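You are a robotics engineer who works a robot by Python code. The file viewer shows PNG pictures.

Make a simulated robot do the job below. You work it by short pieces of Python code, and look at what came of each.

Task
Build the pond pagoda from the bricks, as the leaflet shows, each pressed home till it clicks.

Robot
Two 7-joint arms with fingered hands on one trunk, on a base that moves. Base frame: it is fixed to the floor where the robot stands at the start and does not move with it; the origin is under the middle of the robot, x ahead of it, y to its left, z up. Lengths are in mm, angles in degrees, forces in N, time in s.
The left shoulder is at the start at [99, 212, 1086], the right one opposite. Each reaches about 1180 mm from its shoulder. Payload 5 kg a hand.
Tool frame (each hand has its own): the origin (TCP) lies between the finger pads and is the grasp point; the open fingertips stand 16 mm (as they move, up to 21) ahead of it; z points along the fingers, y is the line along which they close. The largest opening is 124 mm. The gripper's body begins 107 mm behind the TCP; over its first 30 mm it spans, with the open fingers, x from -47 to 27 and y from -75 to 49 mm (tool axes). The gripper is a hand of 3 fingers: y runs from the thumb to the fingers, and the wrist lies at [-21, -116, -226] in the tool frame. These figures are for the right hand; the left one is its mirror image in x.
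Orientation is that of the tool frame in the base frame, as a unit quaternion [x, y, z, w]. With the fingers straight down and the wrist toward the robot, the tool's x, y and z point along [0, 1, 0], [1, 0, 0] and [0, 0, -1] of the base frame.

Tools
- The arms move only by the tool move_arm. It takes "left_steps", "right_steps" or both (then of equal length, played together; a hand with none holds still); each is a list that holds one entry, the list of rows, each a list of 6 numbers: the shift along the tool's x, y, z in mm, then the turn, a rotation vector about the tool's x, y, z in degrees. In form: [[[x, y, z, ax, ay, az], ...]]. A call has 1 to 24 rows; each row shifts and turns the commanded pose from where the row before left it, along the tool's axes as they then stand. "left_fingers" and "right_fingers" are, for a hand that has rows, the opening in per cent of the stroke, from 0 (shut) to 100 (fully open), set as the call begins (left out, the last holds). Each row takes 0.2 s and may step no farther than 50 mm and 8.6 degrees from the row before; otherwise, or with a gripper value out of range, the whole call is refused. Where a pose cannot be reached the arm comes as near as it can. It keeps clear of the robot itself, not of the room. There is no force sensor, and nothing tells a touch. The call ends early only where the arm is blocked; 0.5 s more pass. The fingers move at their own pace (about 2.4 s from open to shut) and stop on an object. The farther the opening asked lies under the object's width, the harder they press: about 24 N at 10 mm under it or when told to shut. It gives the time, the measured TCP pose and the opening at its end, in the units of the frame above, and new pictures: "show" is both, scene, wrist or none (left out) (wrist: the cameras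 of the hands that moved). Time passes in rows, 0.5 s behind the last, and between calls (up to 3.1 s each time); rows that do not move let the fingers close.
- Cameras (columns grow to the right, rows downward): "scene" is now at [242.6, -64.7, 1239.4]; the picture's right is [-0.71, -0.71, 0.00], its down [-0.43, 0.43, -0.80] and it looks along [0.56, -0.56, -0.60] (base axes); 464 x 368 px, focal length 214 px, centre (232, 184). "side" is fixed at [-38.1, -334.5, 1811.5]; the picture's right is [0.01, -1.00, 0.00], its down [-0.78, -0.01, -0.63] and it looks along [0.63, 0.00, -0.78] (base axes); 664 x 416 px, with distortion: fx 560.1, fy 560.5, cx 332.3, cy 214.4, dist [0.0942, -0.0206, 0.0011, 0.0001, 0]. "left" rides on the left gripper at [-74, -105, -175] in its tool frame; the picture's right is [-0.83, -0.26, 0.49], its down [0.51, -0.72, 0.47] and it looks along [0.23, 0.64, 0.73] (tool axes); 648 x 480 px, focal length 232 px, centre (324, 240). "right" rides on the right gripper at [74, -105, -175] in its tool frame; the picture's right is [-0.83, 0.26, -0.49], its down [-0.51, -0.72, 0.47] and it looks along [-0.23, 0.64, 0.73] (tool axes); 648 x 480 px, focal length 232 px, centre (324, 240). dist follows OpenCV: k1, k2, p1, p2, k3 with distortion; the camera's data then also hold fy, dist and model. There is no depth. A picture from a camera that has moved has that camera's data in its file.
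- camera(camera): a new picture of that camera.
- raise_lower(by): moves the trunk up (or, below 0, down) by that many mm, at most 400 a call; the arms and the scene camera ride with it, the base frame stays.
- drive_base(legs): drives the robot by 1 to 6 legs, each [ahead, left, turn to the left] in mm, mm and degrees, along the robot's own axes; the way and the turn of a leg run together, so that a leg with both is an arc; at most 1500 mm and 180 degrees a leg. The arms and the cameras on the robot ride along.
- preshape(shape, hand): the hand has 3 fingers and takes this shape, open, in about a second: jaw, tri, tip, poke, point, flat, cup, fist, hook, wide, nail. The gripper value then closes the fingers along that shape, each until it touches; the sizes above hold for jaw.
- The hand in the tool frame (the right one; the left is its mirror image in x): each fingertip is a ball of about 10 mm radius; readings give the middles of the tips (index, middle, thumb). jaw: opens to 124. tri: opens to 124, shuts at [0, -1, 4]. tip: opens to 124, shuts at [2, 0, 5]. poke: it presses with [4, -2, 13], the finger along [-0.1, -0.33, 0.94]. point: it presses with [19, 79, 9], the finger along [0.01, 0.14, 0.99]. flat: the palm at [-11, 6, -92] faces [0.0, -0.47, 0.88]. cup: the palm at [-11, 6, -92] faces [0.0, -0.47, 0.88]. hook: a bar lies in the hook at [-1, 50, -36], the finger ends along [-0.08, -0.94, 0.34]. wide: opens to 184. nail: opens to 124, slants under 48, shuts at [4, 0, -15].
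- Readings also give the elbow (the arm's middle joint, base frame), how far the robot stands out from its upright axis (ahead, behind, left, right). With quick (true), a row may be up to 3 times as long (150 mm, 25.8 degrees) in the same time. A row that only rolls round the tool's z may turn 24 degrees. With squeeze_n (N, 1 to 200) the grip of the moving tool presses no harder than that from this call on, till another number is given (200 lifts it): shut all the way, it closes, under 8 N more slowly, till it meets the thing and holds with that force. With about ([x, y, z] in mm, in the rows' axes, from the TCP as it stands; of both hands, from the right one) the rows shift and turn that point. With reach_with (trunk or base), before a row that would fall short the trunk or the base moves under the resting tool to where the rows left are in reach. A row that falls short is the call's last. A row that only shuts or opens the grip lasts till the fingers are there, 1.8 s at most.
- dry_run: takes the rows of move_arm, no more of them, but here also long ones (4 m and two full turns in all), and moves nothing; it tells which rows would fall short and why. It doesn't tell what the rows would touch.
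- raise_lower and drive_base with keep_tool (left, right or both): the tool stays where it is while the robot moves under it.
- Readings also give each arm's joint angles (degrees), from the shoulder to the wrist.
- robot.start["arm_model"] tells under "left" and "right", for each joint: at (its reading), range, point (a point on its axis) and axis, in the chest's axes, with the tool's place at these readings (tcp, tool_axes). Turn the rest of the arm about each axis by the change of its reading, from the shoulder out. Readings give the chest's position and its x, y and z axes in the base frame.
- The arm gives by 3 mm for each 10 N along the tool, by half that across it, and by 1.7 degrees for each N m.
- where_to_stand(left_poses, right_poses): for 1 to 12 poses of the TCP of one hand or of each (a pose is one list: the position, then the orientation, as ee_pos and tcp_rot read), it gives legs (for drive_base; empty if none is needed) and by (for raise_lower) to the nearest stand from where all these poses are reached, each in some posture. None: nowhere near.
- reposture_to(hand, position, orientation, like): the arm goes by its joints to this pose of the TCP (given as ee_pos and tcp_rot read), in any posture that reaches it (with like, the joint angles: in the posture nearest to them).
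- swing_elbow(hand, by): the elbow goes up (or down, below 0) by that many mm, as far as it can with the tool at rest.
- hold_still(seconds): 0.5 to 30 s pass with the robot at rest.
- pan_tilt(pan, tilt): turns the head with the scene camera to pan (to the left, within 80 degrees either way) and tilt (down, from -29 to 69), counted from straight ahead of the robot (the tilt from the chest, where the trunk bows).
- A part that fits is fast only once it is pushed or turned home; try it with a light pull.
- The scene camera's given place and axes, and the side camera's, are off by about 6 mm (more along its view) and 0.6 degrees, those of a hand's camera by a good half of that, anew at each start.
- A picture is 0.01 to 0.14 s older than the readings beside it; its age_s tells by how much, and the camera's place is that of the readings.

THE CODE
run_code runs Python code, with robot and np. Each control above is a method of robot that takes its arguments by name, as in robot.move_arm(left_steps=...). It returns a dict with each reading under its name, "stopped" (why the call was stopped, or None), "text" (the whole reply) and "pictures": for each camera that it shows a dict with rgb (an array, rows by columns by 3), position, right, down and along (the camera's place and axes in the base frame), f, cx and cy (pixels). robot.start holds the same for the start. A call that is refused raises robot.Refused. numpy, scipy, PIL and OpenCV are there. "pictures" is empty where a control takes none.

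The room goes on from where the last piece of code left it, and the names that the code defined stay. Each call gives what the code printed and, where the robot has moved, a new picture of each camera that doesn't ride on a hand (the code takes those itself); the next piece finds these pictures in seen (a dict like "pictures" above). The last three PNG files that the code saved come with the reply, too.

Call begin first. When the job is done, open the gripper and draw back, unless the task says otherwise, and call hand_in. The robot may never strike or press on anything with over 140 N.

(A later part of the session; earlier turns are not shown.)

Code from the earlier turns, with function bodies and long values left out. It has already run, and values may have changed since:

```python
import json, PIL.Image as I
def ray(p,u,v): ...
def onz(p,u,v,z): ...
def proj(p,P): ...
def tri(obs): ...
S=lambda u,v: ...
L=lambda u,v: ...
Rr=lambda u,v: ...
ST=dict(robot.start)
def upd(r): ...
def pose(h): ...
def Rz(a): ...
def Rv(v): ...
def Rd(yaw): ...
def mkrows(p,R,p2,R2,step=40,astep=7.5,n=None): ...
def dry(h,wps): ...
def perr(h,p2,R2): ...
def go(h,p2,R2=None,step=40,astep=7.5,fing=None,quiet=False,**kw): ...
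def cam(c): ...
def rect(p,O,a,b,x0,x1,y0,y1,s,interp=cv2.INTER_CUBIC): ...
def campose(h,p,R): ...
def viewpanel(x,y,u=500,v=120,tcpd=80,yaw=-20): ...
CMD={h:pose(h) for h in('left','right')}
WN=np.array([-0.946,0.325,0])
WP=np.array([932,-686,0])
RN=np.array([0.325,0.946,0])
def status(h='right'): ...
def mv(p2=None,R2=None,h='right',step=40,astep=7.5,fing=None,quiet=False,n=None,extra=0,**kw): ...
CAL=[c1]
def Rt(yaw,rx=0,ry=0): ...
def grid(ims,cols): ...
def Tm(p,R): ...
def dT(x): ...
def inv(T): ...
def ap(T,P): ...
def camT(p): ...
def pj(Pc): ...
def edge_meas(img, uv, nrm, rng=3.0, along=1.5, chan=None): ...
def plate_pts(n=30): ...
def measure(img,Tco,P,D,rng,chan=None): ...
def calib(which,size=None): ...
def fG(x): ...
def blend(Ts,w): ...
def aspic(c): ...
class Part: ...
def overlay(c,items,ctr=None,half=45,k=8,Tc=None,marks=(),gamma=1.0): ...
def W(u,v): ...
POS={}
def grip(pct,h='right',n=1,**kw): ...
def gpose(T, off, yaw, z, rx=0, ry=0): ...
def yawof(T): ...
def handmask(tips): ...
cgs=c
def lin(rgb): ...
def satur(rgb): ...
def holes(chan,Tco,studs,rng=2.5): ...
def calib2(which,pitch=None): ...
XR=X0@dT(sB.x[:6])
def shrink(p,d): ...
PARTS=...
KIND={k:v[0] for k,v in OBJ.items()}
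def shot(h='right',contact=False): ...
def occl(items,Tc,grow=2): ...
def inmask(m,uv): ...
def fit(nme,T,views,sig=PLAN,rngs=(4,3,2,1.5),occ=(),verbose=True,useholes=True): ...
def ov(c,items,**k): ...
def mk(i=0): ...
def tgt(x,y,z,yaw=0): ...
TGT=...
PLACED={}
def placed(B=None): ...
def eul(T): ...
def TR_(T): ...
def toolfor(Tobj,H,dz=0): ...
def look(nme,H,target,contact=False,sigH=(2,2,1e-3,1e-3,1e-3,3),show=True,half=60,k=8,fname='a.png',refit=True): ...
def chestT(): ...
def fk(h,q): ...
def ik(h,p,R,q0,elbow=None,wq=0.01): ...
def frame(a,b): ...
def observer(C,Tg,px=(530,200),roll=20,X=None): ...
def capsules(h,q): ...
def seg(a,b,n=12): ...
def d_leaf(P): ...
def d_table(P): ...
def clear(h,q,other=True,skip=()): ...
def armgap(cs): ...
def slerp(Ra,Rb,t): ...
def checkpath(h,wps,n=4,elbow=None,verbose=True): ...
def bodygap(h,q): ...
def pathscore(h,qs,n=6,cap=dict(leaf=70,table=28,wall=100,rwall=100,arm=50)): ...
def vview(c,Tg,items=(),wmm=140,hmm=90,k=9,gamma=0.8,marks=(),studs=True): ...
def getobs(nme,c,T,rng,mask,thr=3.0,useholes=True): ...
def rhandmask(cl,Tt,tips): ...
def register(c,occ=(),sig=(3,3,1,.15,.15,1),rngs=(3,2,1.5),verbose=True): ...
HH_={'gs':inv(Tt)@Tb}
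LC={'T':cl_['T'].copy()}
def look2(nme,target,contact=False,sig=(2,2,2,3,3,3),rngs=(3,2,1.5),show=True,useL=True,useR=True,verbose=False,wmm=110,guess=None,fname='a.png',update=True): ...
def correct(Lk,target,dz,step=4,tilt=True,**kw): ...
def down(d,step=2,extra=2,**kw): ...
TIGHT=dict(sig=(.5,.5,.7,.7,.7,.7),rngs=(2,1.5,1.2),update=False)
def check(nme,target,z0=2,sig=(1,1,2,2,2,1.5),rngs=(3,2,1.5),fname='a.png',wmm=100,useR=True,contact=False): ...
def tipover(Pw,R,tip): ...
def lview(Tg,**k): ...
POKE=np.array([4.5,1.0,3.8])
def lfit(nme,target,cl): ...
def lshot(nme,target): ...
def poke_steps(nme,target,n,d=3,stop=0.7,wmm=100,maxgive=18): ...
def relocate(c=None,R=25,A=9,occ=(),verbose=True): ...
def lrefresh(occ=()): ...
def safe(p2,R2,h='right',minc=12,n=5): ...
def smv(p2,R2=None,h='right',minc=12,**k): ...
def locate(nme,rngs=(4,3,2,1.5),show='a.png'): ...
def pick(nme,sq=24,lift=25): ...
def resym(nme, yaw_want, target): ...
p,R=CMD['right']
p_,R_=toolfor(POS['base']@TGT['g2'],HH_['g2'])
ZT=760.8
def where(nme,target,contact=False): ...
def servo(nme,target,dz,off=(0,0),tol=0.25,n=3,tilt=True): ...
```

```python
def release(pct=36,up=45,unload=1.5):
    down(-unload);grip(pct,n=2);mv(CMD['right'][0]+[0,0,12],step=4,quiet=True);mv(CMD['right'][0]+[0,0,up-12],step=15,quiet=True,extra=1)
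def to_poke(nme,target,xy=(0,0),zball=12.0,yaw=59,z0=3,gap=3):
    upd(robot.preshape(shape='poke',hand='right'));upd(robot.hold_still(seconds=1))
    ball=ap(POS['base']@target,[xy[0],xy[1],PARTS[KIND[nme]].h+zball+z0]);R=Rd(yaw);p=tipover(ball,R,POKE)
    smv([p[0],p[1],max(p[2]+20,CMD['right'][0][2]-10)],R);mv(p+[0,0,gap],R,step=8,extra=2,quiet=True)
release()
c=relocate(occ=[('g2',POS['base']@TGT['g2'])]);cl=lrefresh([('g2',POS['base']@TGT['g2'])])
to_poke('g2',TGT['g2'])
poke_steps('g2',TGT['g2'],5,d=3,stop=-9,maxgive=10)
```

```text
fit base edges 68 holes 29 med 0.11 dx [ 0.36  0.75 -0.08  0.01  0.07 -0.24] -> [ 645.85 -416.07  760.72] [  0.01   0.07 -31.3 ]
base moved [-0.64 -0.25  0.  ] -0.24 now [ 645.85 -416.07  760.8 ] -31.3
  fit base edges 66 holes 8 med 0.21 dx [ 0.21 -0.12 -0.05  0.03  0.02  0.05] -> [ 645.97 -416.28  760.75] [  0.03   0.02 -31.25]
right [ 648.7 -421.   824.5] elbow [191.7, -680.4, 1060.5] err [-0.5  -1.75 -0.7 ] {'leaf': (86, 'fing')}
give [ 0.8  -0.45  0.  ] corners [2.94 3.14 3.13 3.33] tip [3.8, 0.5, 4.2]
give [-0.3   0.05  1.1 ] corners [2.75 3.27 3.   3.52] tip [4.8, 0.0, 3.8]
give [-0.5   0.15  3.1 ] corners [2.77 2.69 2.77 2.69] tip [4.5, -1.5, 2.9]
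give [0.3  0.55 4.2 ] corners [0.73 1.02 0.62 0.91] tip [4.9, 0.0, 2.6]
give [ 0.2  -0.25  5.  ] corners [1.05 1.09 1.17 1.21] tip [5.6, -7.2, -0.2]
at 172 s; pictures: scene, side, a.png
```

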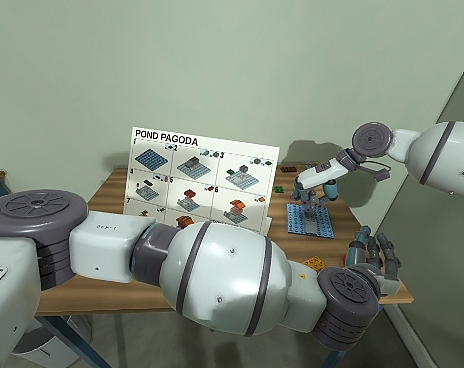

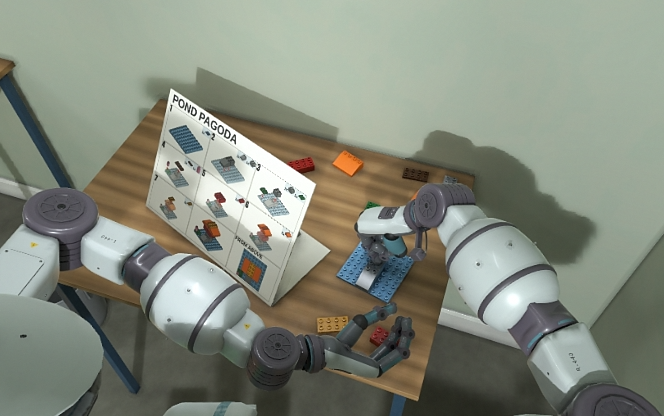

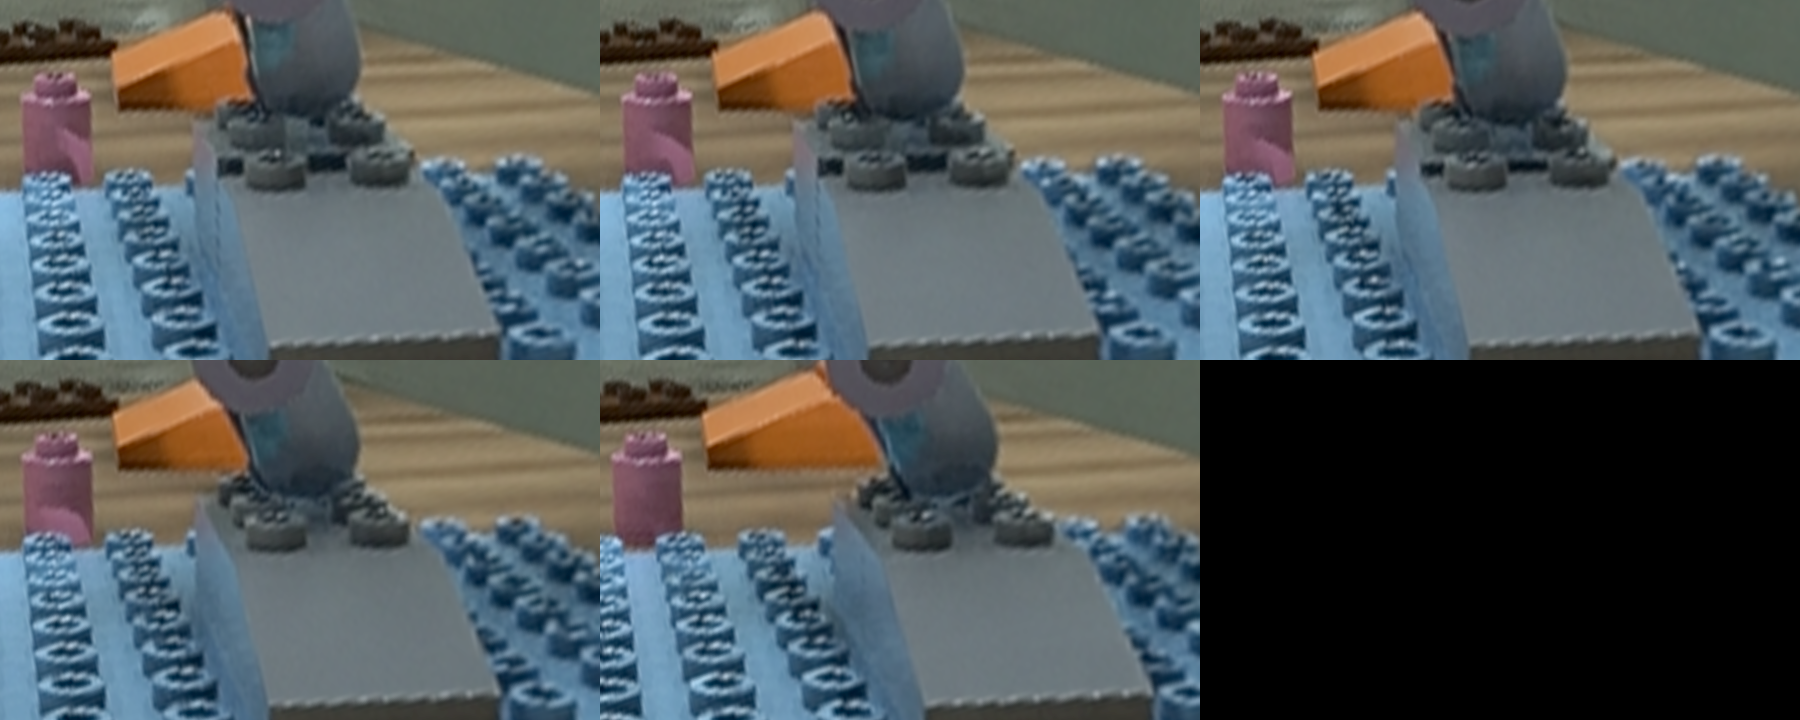

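```python
for i in range(5):
    down(-3,step=1);print(pose('right')[0]-CMD['right'][0],ST['right_fingertips'][0])
mv(CMD['right'][0]+[0,0,15],step=8,quiet=True);mv(CMD['right'][0]+[25,-15,30],step=15,extra=1,quiet=True)
upd(robot.preshape(shape='tri',hand='right'));grip(45)
c=relocate(occ=[('g2',POS['base']@TGT['g2'])]);cl=lrefresh([('g2',POS['base']@TGT['g2'])])
Lk=check('g2',TGT['g2'],0,rngs=(2,1.5))
```

```text
[-1.2  -1.45  0.  ] [6.6, -9.3, -0.4]
[-0.4  -0.25  1.2 ] [5.8, -0.2, 4.2]
[-0.3  -0.45 -0.8 ] [4.5, 2.4, 3.8]
[-0.8  -0.85 -0.4 ] [3.3, 1.4, 4.2]
[-0.2  -0.45 -1.1 ] [3.3, 1.4, 4.2]
  fit base edges 95 holes 34 med 0.12 dx [ 0.09  0.45 -0.06 -0.01  0.07 -0.19] -> [ 647.17 -414.    760.74] [ -0.01   0.07 -30.49]
base moved [0.05 2.46 0.  ] 0.81 now [ 647.17 -414.    760.8 ] -30.49
  fit base edges 64 holes 9 med 0.22 dx [ 0.08 -0.05  0.2   0.03 -0.02 -0.11] -> [ 647.22 -414.09  761.  ] [  0.03  -0.02 -30.6 ]
g2 rel [0.37 0.31 0.01] [ 0.31 -1.07  0.41] | inhand [33.34  4.45 85.65] | n [102, 88] med 0.33 | base [ 0.01  0.01 -0.09] 0.01 | tool-cmd [-0.22 -0.54 -0.32] w 55.7
at 183 s; pictures: scene, side, a.png
```

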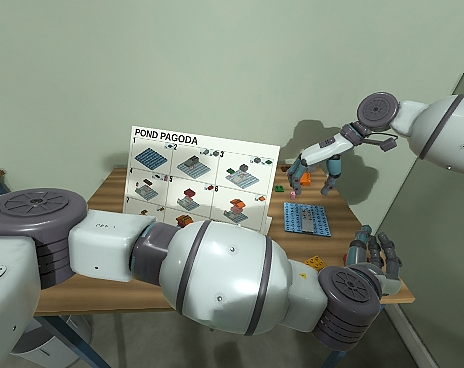

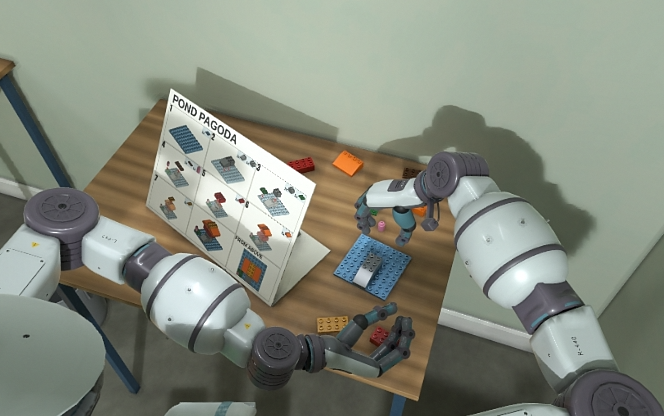

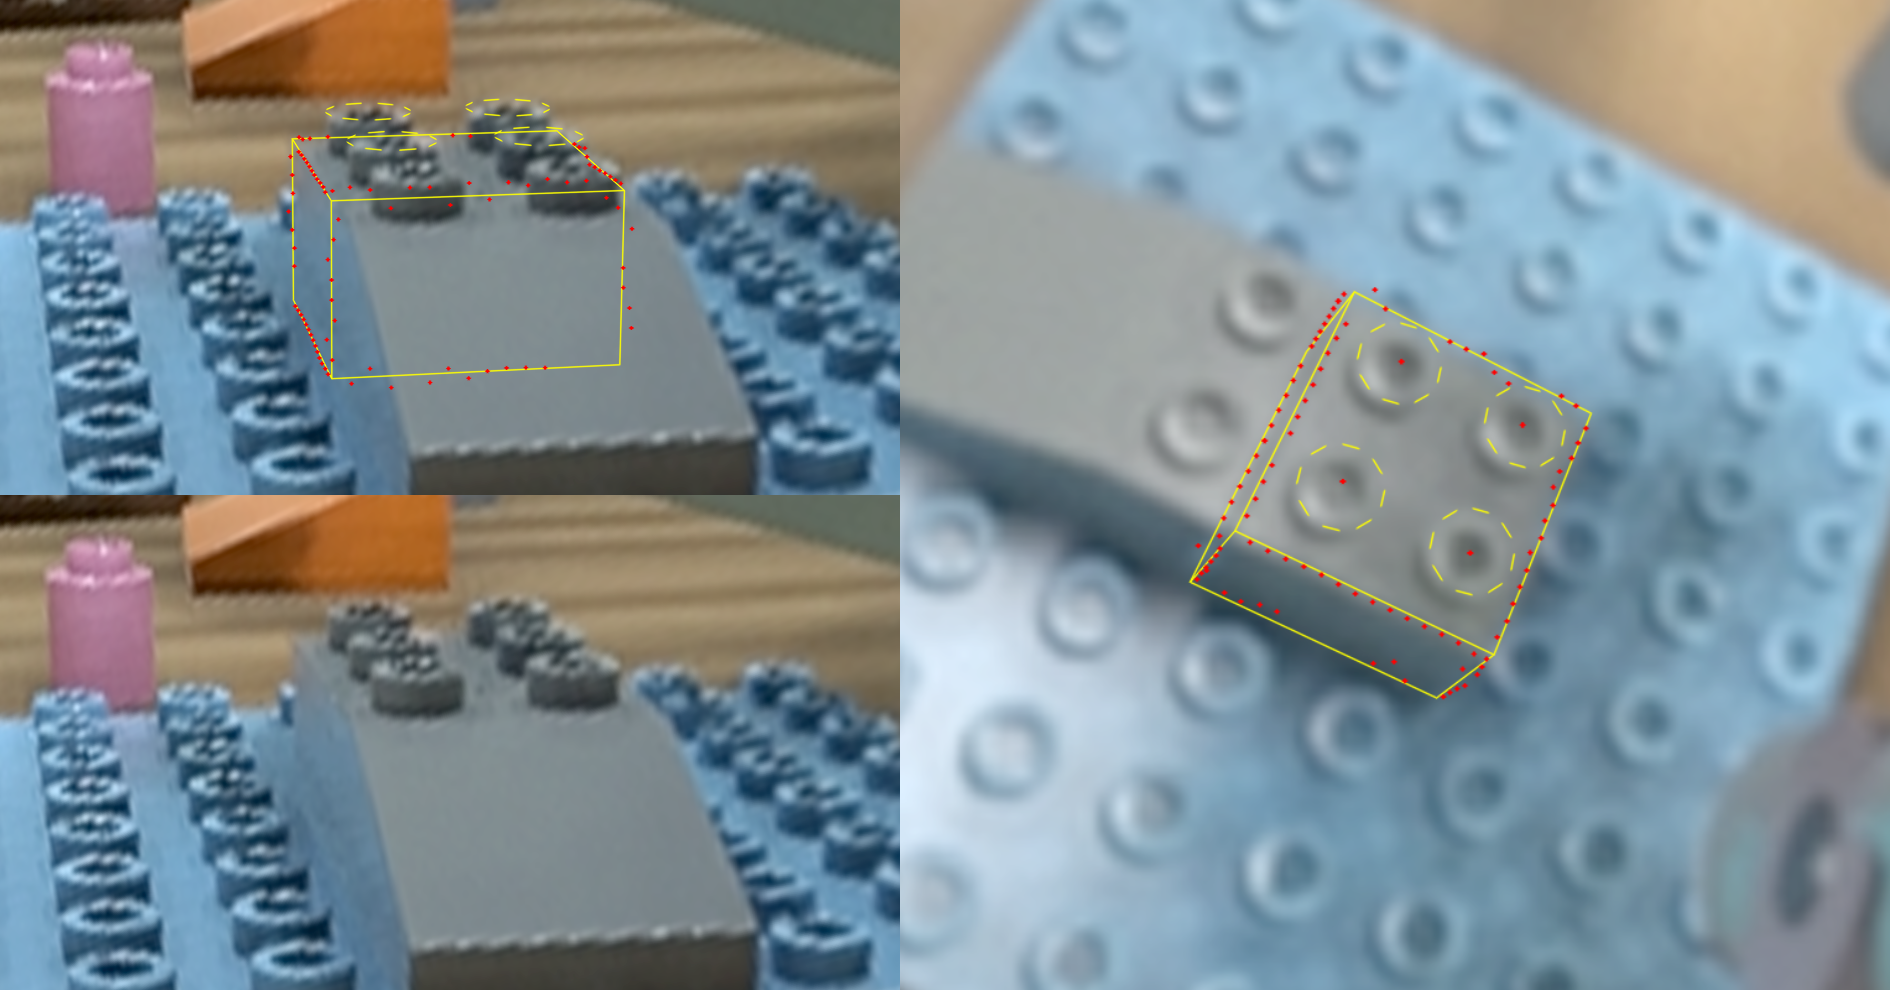

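```python
PLACED['g2']=TGT['g2']
v=aspic(cgs) if False else None
cgs['T']=Tm(*cgs['best'])@XR
E_=[]
for c_,pts in ((cgs,[(407/1.5,45/1.5),(455/1.5,190/1.5),(495/1.5,325/1.5),(590/1.5,600/1.5),(625/1.5,700/1.5)]),):
    for u,v_ in pts: P_=onz(aspic(c_),u,v_,ZT);print(P_,(P_-WP)@WN)
Tw=Tm((900,-560,ZT),Rz(-19))
I.fromarray(np.vstack([rect(aspic(c_),WP+[0,0,ZT],-RN,WN,-300,40,-50,100,3.5) for c_ in (CAL[3],cgs)])).save('a.png')
for k in('g1','brown','or1','red1'): print(k,(POS[k][:3,3]-WP)@WN)
p_,R_=gpose(POS['g1'],(0,0),90,21,0,-12)
q,e,pts=ik('right',p_,R_,np.array(ST['right_joint angles']));print(q,e,pts[3],clear('right',q))
```

```text
[1204.22  149.12  760.8 ] 13.894393214110977
[1094.97 -176.14  760.8 ] 11.539665565452701
[1024.83 -365.63  760.8 ] 16.304253810262747
[ 951.34 -601.52  760.8 ] 9.161786475097786
[ 933.58 -659.87  760.8 ] 6.998803406029325
g1 65.2600535374997
brown 55.620887264297146
or1 84.06240641412298
red1 134.78791789274732
[110.26  53.62 -66.63  42.51 112.39 -76.04 -91.24] 0.003427373104045728 [ 401.38 -577.41 1015.13] {'leaf': (259, 'bulge'), 'table': (68, 'palm'), 'wall': (28, 'wrist'), 'rwall': (308, 'bulge'), 'arm': (101, 'upper')}
at 183 s; pictures: a.png
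```

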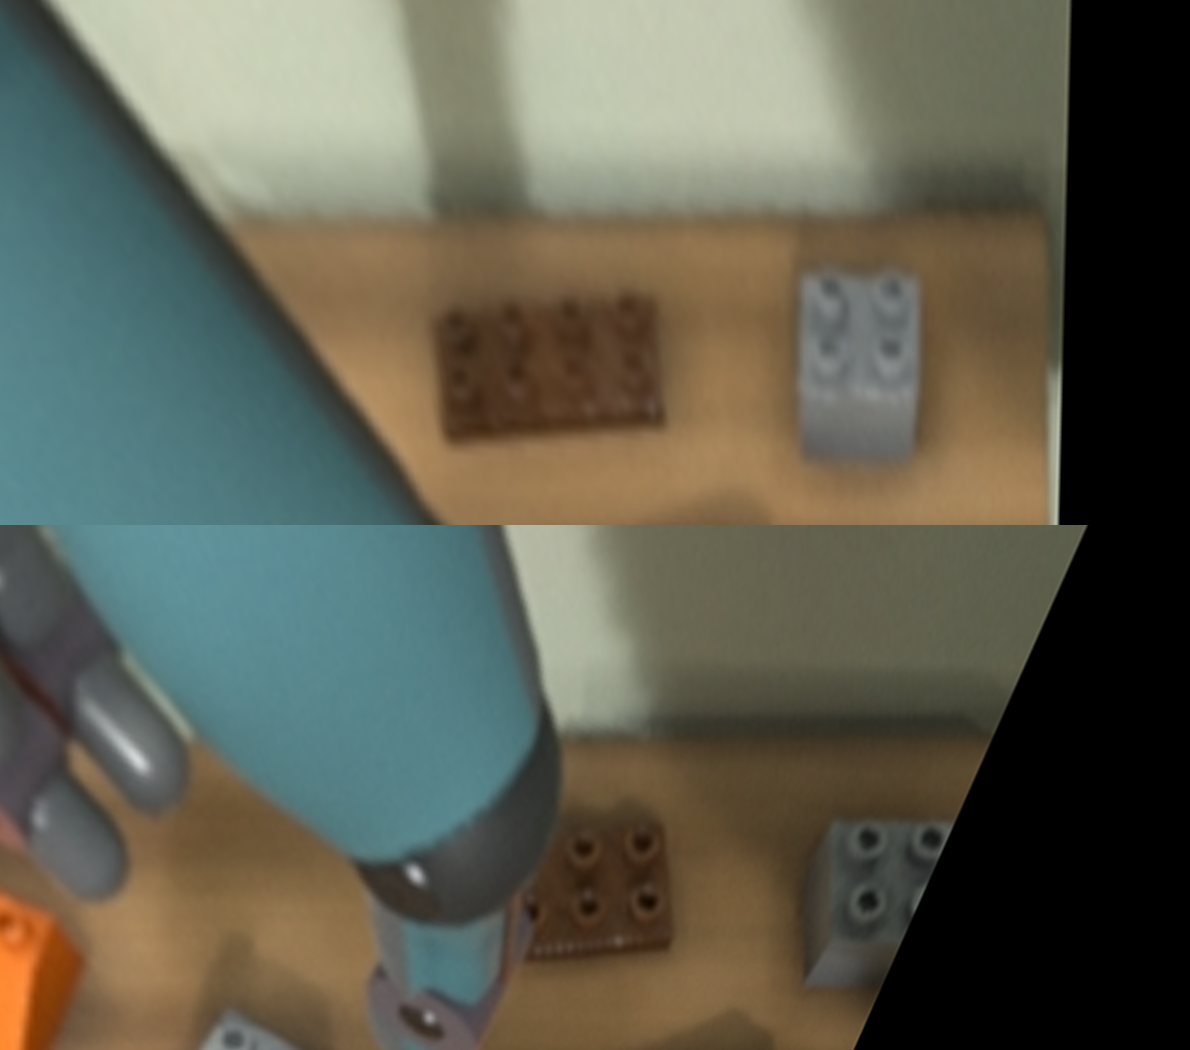

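```python
WP=WP+11*WN
p_,R_=gpose(POS['g1'],(0,0),90,21,0,-12)
smv(p_+WN*70+[0,0,80],R_,fing=36)
smv(p_+WN*15+[0,0,45],R_,step=12,extra=1)
locate('g1')
p_,R_=gpose(POS['g1'],(0,0),90,21,0,-12)
print(p_)
```

```text
right [ 823.3 -589.6  862.5] elbow [321.5, -632.6, 1037.6] err [ 0.94 -0.76  0.7 ] {'wall': (85, 'wrist')}
right [ 874.3 -607.8  824.5] elbow [382.3, -596.9, 1026.4] err [-0.09 -1.08 -2.3 ] {'wall': (32, 'wrist')}
  fit g1 edges 75 holes 3 med 0.35 dx [-1.68 -1.02 -0.   -0.   -0.    1.01] -> [ 886.64 -611.96  760.8 ] [ -0.    -0.   -19.39]
  in tool [ 0.55 -0.24 66.55]
[ 886.64 -611.96  781.8 ]
at 187 s; pictures: scene, side, a.png
```

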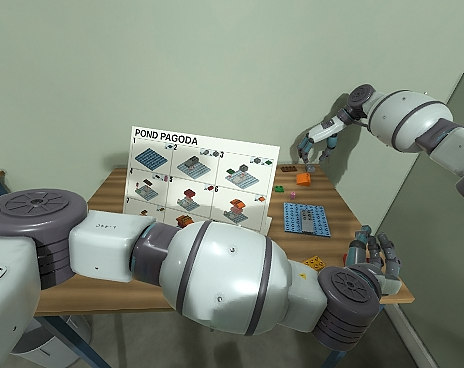

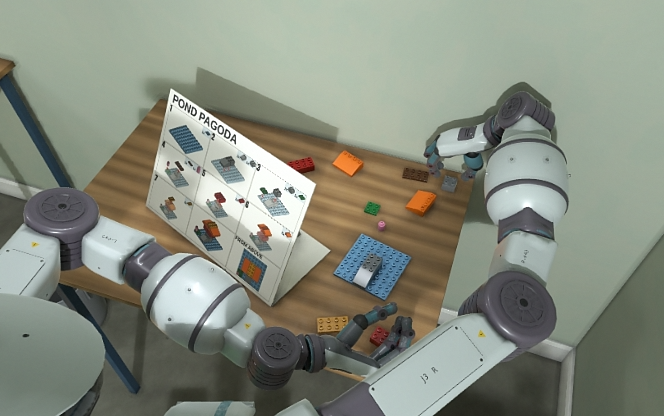

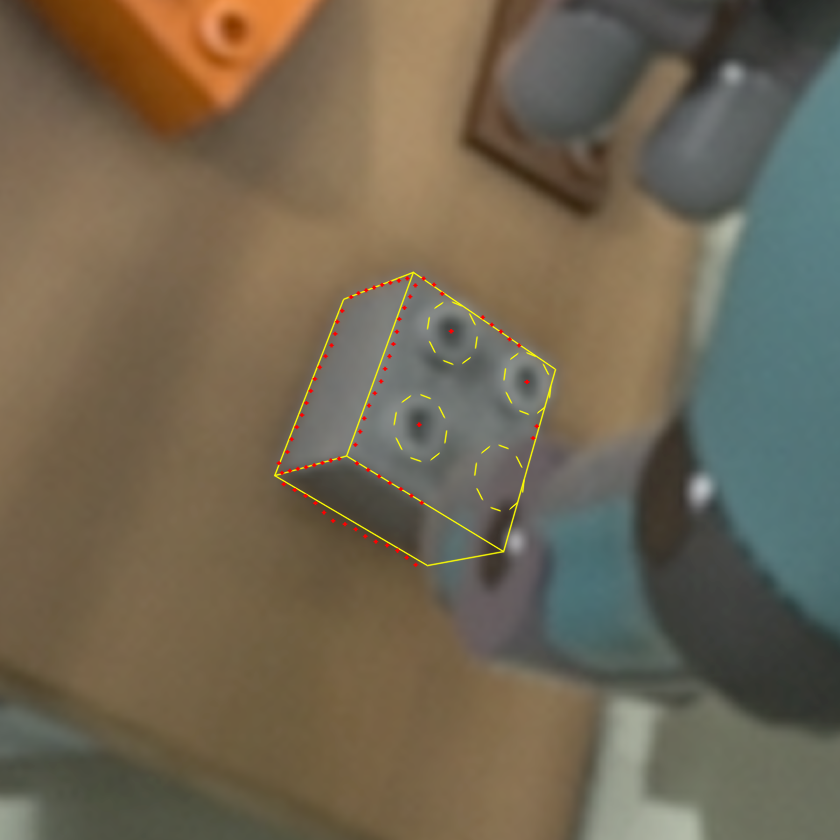

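```python
p_,R_=gpose(POS['g1'],(-1,0),90,21,0,-12)
smv(p_+[0,0,28],R_,step=6,minc=10);status()
smv(p_+[0,0,1.5],R_,step=7,minc=10,extra=1);status()
c=locate('g1',rngs=(2,1.5));print(c['best'][0]-POS['g1'][:3,3])
```

```text
right [ 885.6 -612.1  807.9] elbow [400.6, -579.5, 1024.4] err [-0.1  -0.47 -1.9 ] {'wall': (18, 'wrist')}
t188 right [ 885.6 -612.1  807.9] err [-0.1  -0.47 -1.9 ] [ 0.11  0.22 -0.04] w 44.3 q [111.3, 53.9, -64.4, 43.0, 110.4, -78.9, -90.4] elbow [ 400.6 -579.5 1024.4] wall 392
right [ 886.1 -611.8  781.3] elbow [400.6, -575.6, 1010.1] err [ 0.4  -0.17 -2.  ] {'table': (69, 'palm'), 'wall': (18, 'wrist')}
t189 right [ 886.1 -611.8  781.3] err [ 0.4  -0.17 -2.  ] [ 0.02  0.34 -0.07] w 44.3 q [109.1, 53.3, -63.6, 42.1, 110.4, -77.6, -91.8] elbow [ 400.6 -575.6 1010.1] wall 396
  fit g1 edges 70 holes 4 med 0.20 dx [-0.01  0.88 -0.   -0.   -0.   -0.01] -> [ 886.93 -611.13  760.8 ] [ -0.   -0.  -19.4]
  in tool [ 3.81  1.08 21.27]
[-0.97 -0.78 21.6 ]
at 189 s; pictures: scene, side, a.png
```

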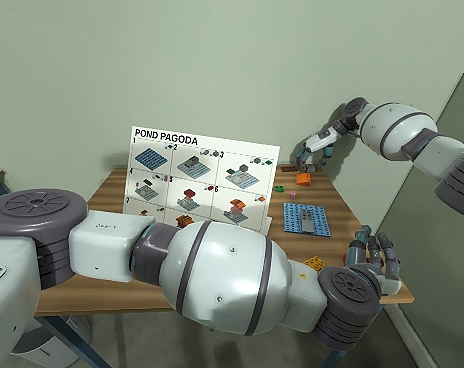

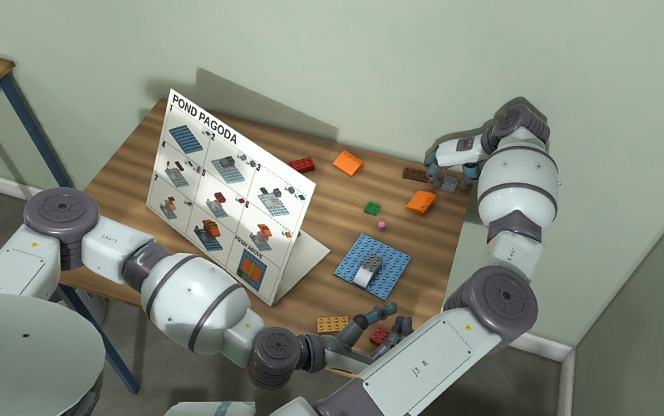

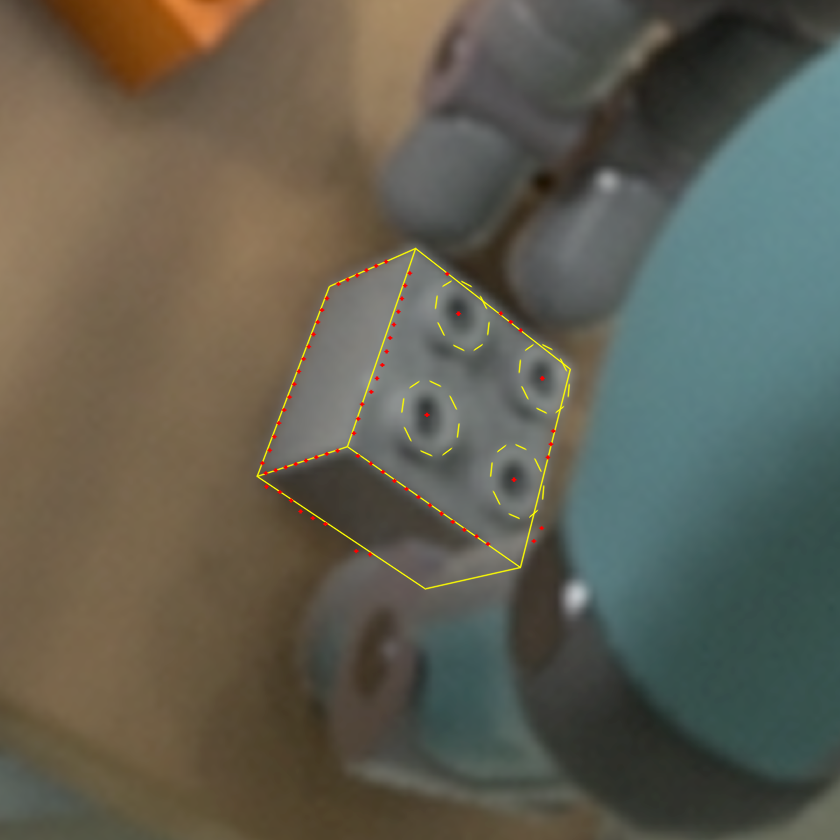

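```python
pick('g1',lift=28)
resym('g1',59,TGT['g1'])
smv(CMD['right'][0]+WN*50+[0,0,60],minc=10)
p_,R_=toolfor(POS['base']@TGT['g1'],HH_['g1'])
smv(p_+[0,0,60],R_);smv(p_+[0,0,14],R_,step=15,extra=3)
Lk=look2('g1',TGT['g1'],sig=(1.5,1.5,1.5,2,2,2))
```

```text
w 26.9 [[11.2, 20.9, 4.8], [-12.5, 21.9, 3.6], [0.1, -23.9, 2.9]]
  fit g1 edges 40 holes 1 med 0.14 dx [ 0.97 -1.52 -0.   -0.   -0.    2.42] -> [ 887.16 -613.29  761.03] [  0.    -0.04 -16.98]
  fit g1 edges 42 holes 1 med 0.14 dx [-0.21 -0.35  0.   -0.   -0.    0.09] -> [ 887.04 -613.15  789.2 ] [  0.02  -0.04 -16.9 ]
H [ 2.86 -0.44 21.47] [ 3.05 -0.8  21.43] w 26.8
right [ 840.4 -595.8  870.5] elbow [343.0, -624.7, 1043.1] err [ 2.   -0.42 -0.8 ] {'wall': (68, 'wrist')}
right [ 647.4 -414.3  865.6] elbow [163.6, -686.8, 1077.5] err [ 0.98 -1.76 -2.4 ] {'leaf': (68, 'palm'), 'arm': (88, 'thumb')}
right [ 647.3 -415.1  821.5] elbow [163.6, -688.1, 1071.2] err [ 0.88 -2.56 -0.5 ] {'leaf': (78, 'fing'), 'arm': (63, 'cam')}
g1 rel [ 0.4  -1.21 12.73] [-0.93  1.44 -0.48] | inhand [ 3.17 -1.19 21.51] | n [45, 51] med 0.08 | base [ 0.23 -0.11  0.78] 0.01 | tool-cmd [ 0.09 -0.97 -1.17] w 26.8
at 197 s; pictures: scene, side, p.png, a.png
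```

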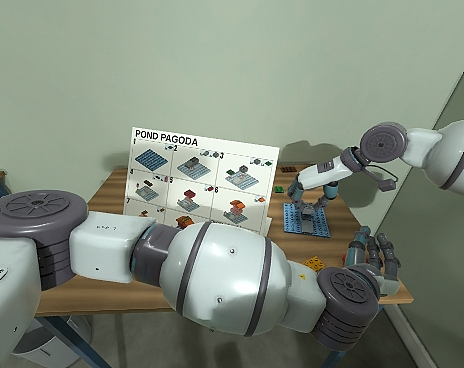

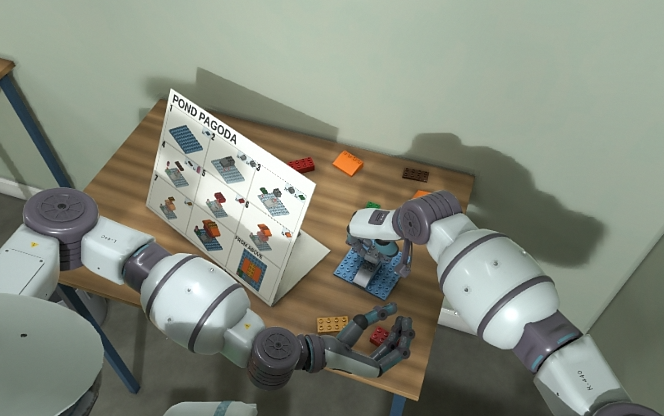

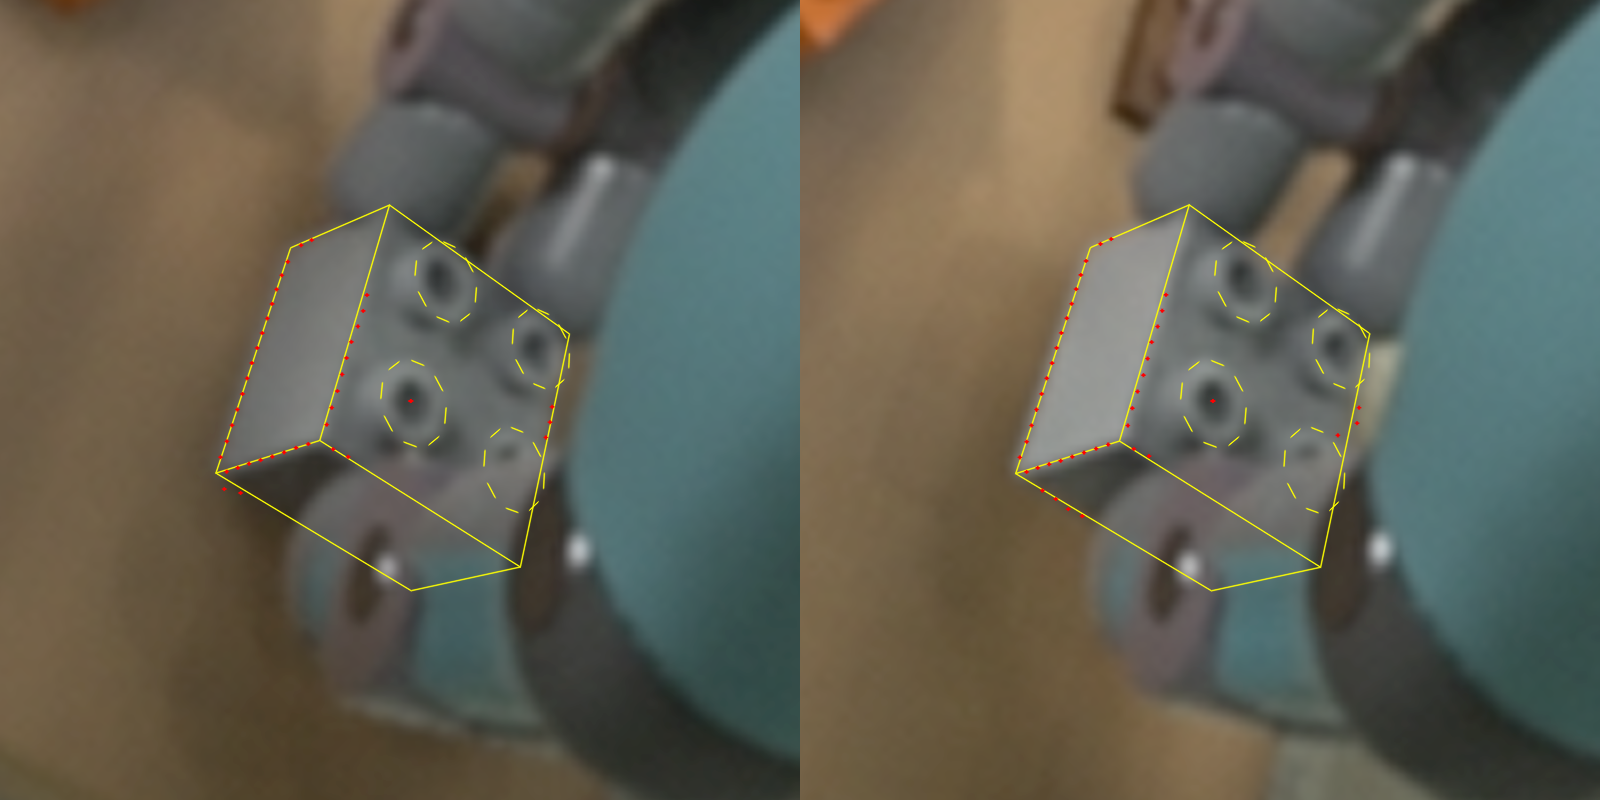

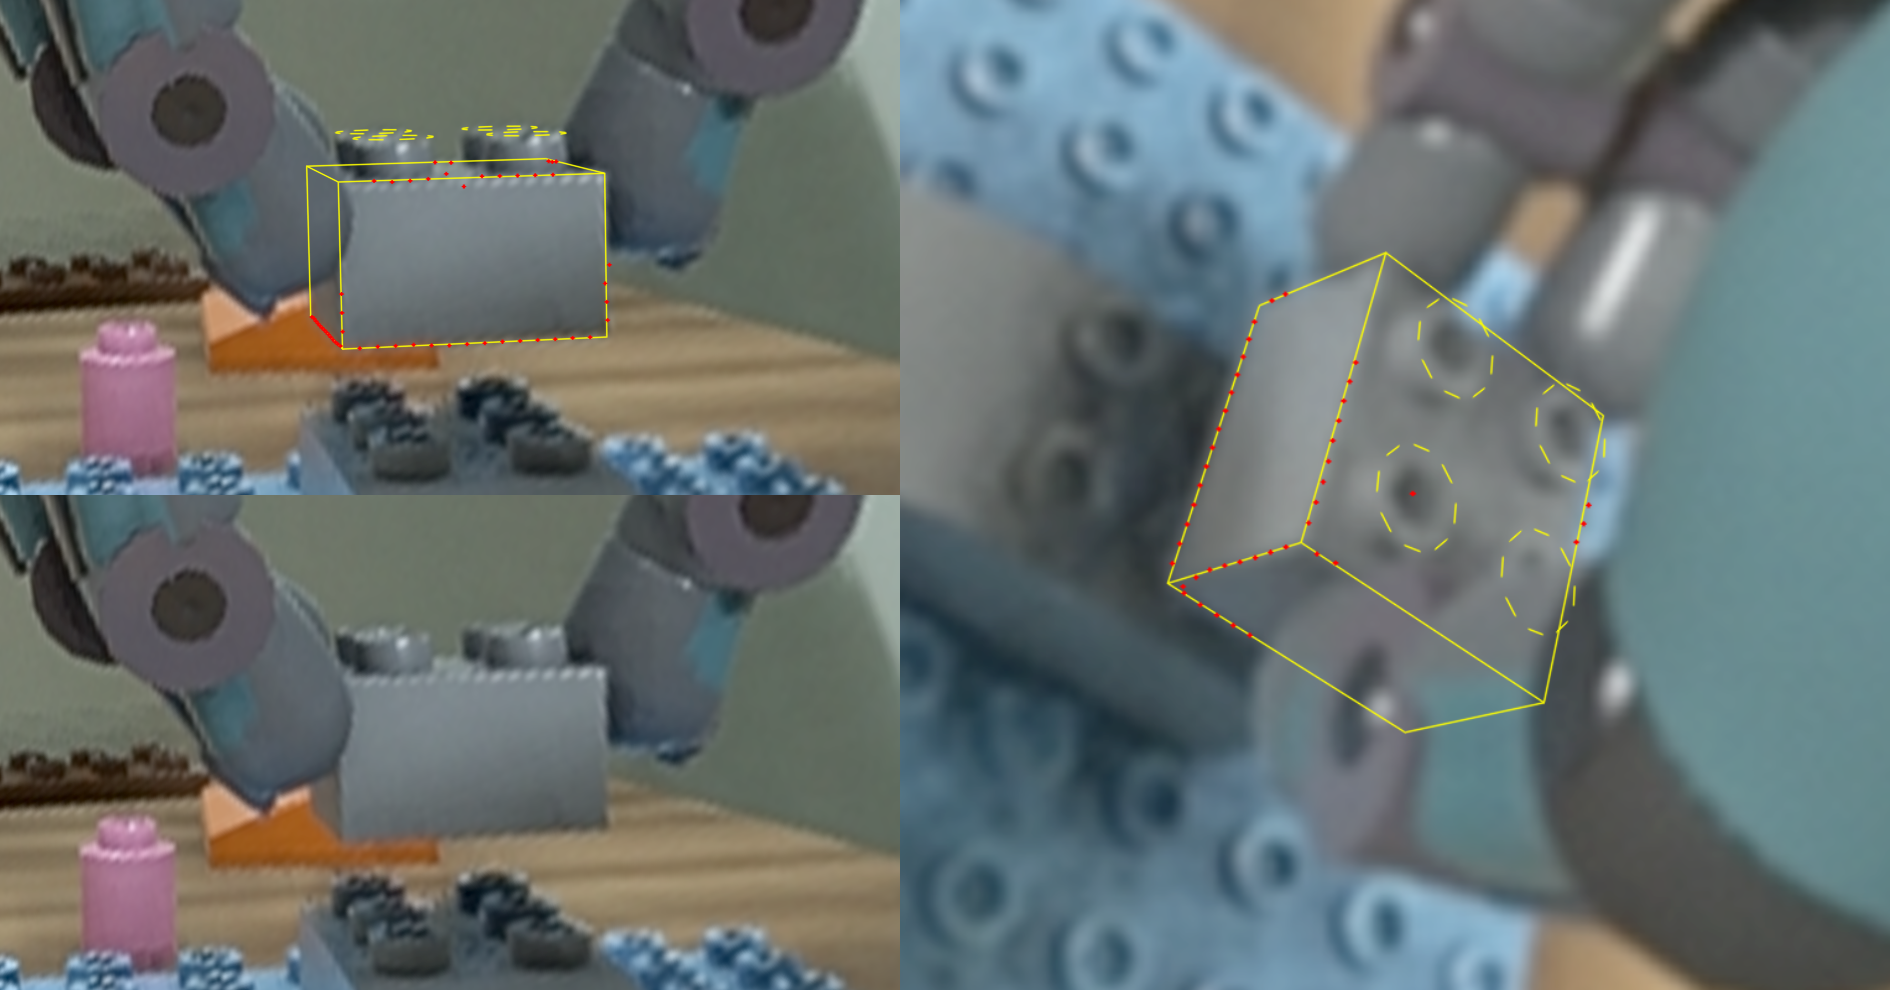

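```python
servo('g1',TGT['g1'],5.8,tol=0.4,n=3)
for i in range(7):
    down(1.8);Lk=where('g1',TGT['g1'],contact=True)
    if Lk['E'][2,3]<0.3: break
Lk=look2('g1',TGT['g1'],contact=True,**TIGHT)
```

```text
g1 rel [ 0.41 -1.2  12.72] [-0.93  1.44 -0.48] n 119 med 0.09 base [ 0.22 -0.11  0.79] give -0.5
  g1 rel [-0.23  0.19  6.54] [ 0.03 -0.12  0.27] n 113 med 0.07 base [-0.41 -0.11 -0.08] give -0.4
  g1 rel [-0.29  0.24  5.46] [ 0.01 -0.08 -0.23] n 116 med 0.07 base [ 0.1  -0.15 -0.1 ] give -2.3
  g1 rel [ 0.31 -0.01  3.92] [-0.01 -0.07 -0.16] n 111 med 0.08 base [-1.45 -0.52  0.03] give -0.8
  g1 rel [0.22 0.07 3.3 ] [-0.04 -0.08 -0.15] n 107 med 0.06 base [-1.05 -0.25 -0.34] give 0.5
  g1 rel [0.48 0.19 2.86] [-0.03 -0.08 -0.15] n 107 med 0.08 base [-0.52 -0.98 -0.53] give 1.6
  g1 rel [0.47 0.27 2.32] [-0.02 -0.1  -0.18] n 109 med 0.09 base [-0.52 -0.79 -0.28] give 2.9
  g1 rel [ 0.25  0.28 -0.22] [-0.05 -0.12 -0.11] n 108 med 0.07 base [-0.96 -0.96 -0.74] give 1.5
g1 rel [-0.23  0.06  0.5 ] [-0.24 -0.71 -0.44] | inhand [ 3.45 -1.43 20.7 ] | n [42, 50] med 0.27 | base [-0.95 -0.96 -0.75] -0.02 | tool-cmd [ 0.36 -0.52  2.55] w 26.5
at 202 s; pictures: scene, side, a.png
```

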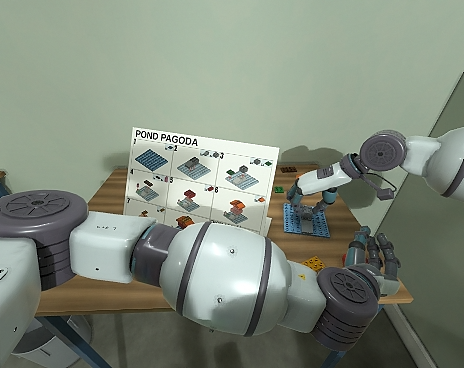

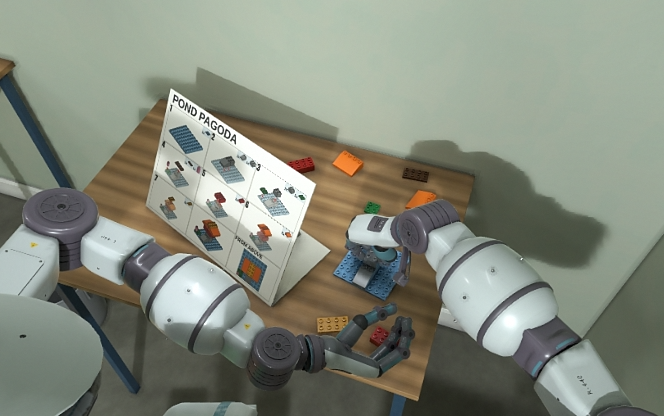

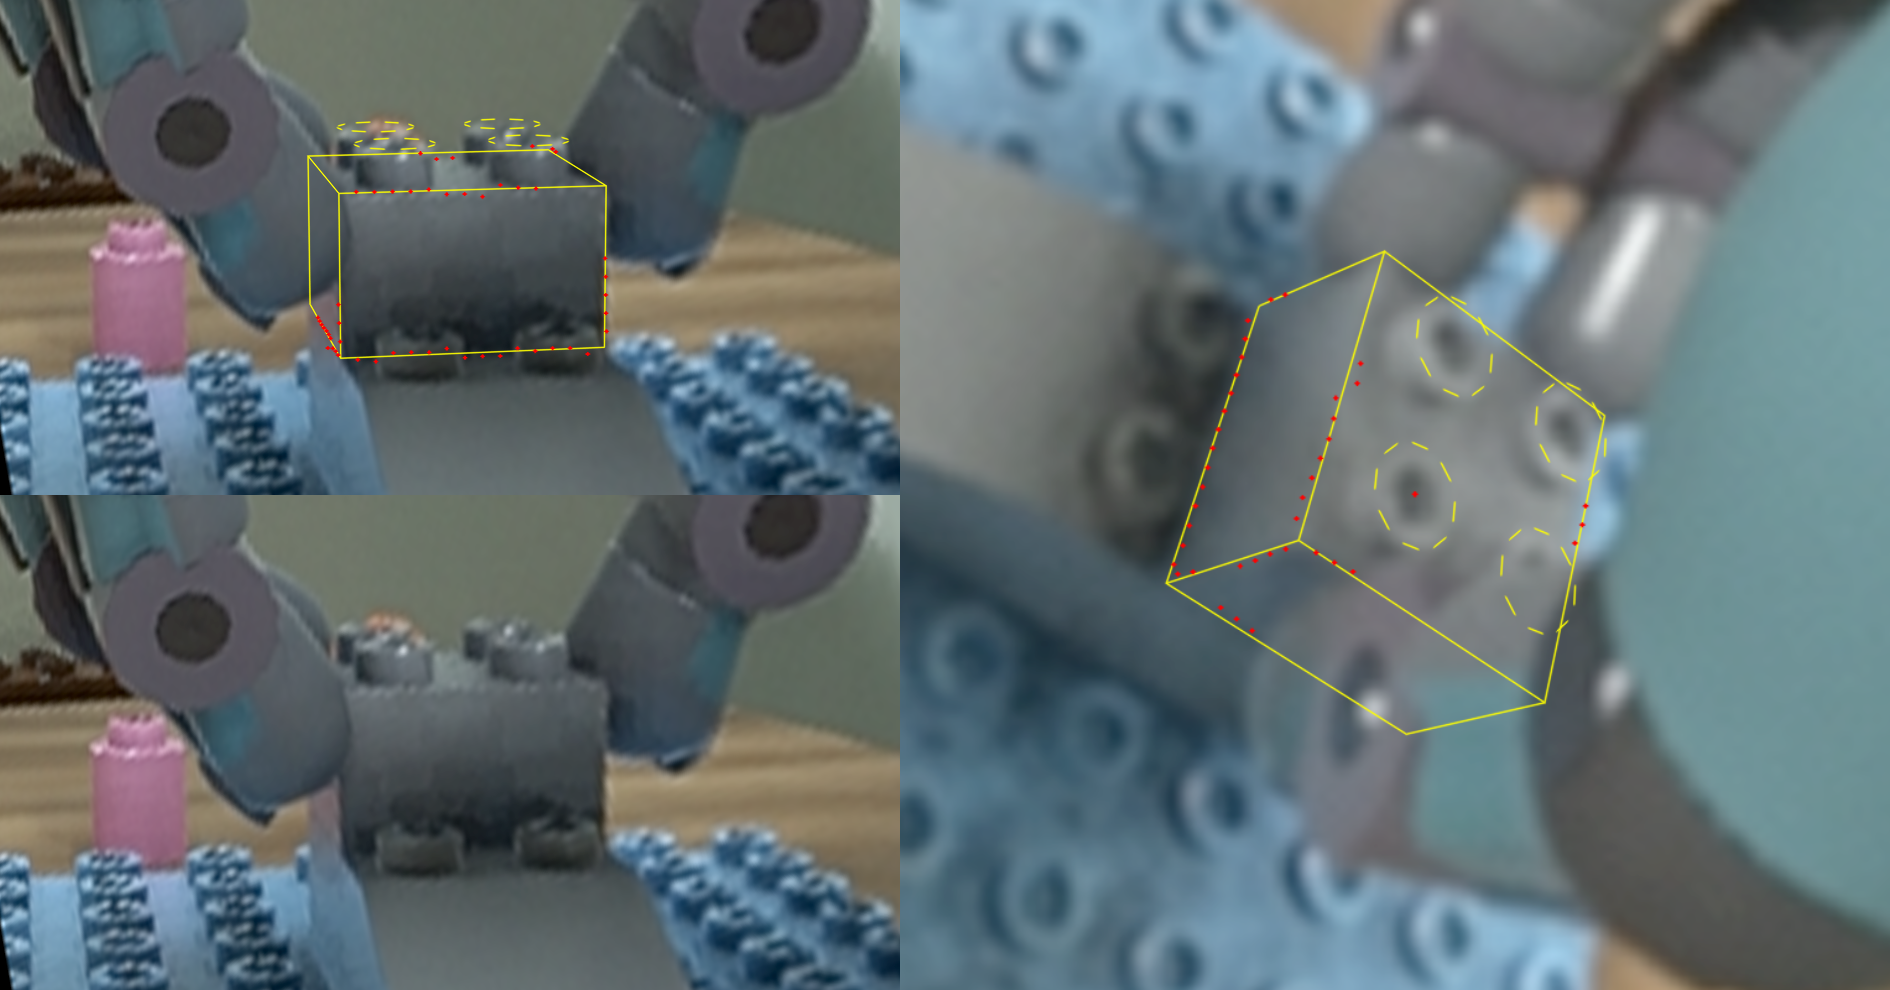

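```python
down(3);Lk=where('g1',TGT['g1'],contact=True)
down(-6.5,step=1.5);Lk=where('g1',TGT['g1'],contact=True);a=lview(ap(POS['base'],[0,0,20]),wmm=180,hmm=80,k=7)
down(-3,step=1);Lk=where('g1',TGT['g1'],contact=True);b=lview(ap(POS['base'],[0,0,20]),wmm=180,hmm=80,k=7)
down(4,step=1);Lk=where('g1',TGT['g1'],contact=True)
I.fromarray(np.vstack([a,b])).save('b.png')
release(unload=0.5)
mv(CMD['right'][0]+[25,-15,0],Rd(59),step=15,extra=1,quiet=True)
c=relocate(occ=[('g1',POS['base']@TGT['g1'])]);cl=lrefresh([('g1',POS['base']@TGT['g1'])])
Lk=check('g1',TGT['g1'],0,rngs=(2,1.5));PLACED['g1']=TGT['g1']
```

```text
g1 rel [ 0.27  0.42 -0.9 ] [ 0.07 -0.24 -0.11] n 113 med 0.07 base [-0.78 -0.66 -0.75] give 4.0
  g1 rel [0.52 0.29 0.08] [ 0.03 -0.09  1.16] n 116 med 0.08 base [-0.73 -1.04 -1.04] give -1.7
  g1 rel [0.36 0.06 0.27] [ 0.08 -0.    2.14] n 111 med 0.10 base [-0.31 -0.76  1.16] give -1.9
  g1 rel [0.32 0.01 0.08] [ 0.1  -0.12  1.94] n 115 med 0.07 base [-0.34 -1.47 -0.65] give -0.1
  fit base edges 92 holes 31 med 0.08 dx [-0.32  0.15  0.62 -0.01  0.08  0.01] -> [ 646.44 -414.54  761.42] [ -0.01   0.08 -32.48]
base moved [-0.35 -0.83  0.  ] -1.99 now [ 646.44 -414.54  760.8 ] -32.48
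  fit base edges 65 holes 10 med 0.22 dx [ 0.65  1.12 -0.45  0.04  0.05  0.08] -> [ 647.6  -413.94  760.35] [  0.04   0.05 -32.4 ]
g1 rel [-0.93  0.03  0.25] [0.04 1.18 0.03] | inhand [28.31 -2.01 65.2 ] | n [104, 99] med 0.39 | base [ 0.01 -0.    0.62] -0.01 | tool-cmd [-0.13 -0.2  -1.44] w 46.2
at 213 s; pictures: scene, side, b.png, a.png
```

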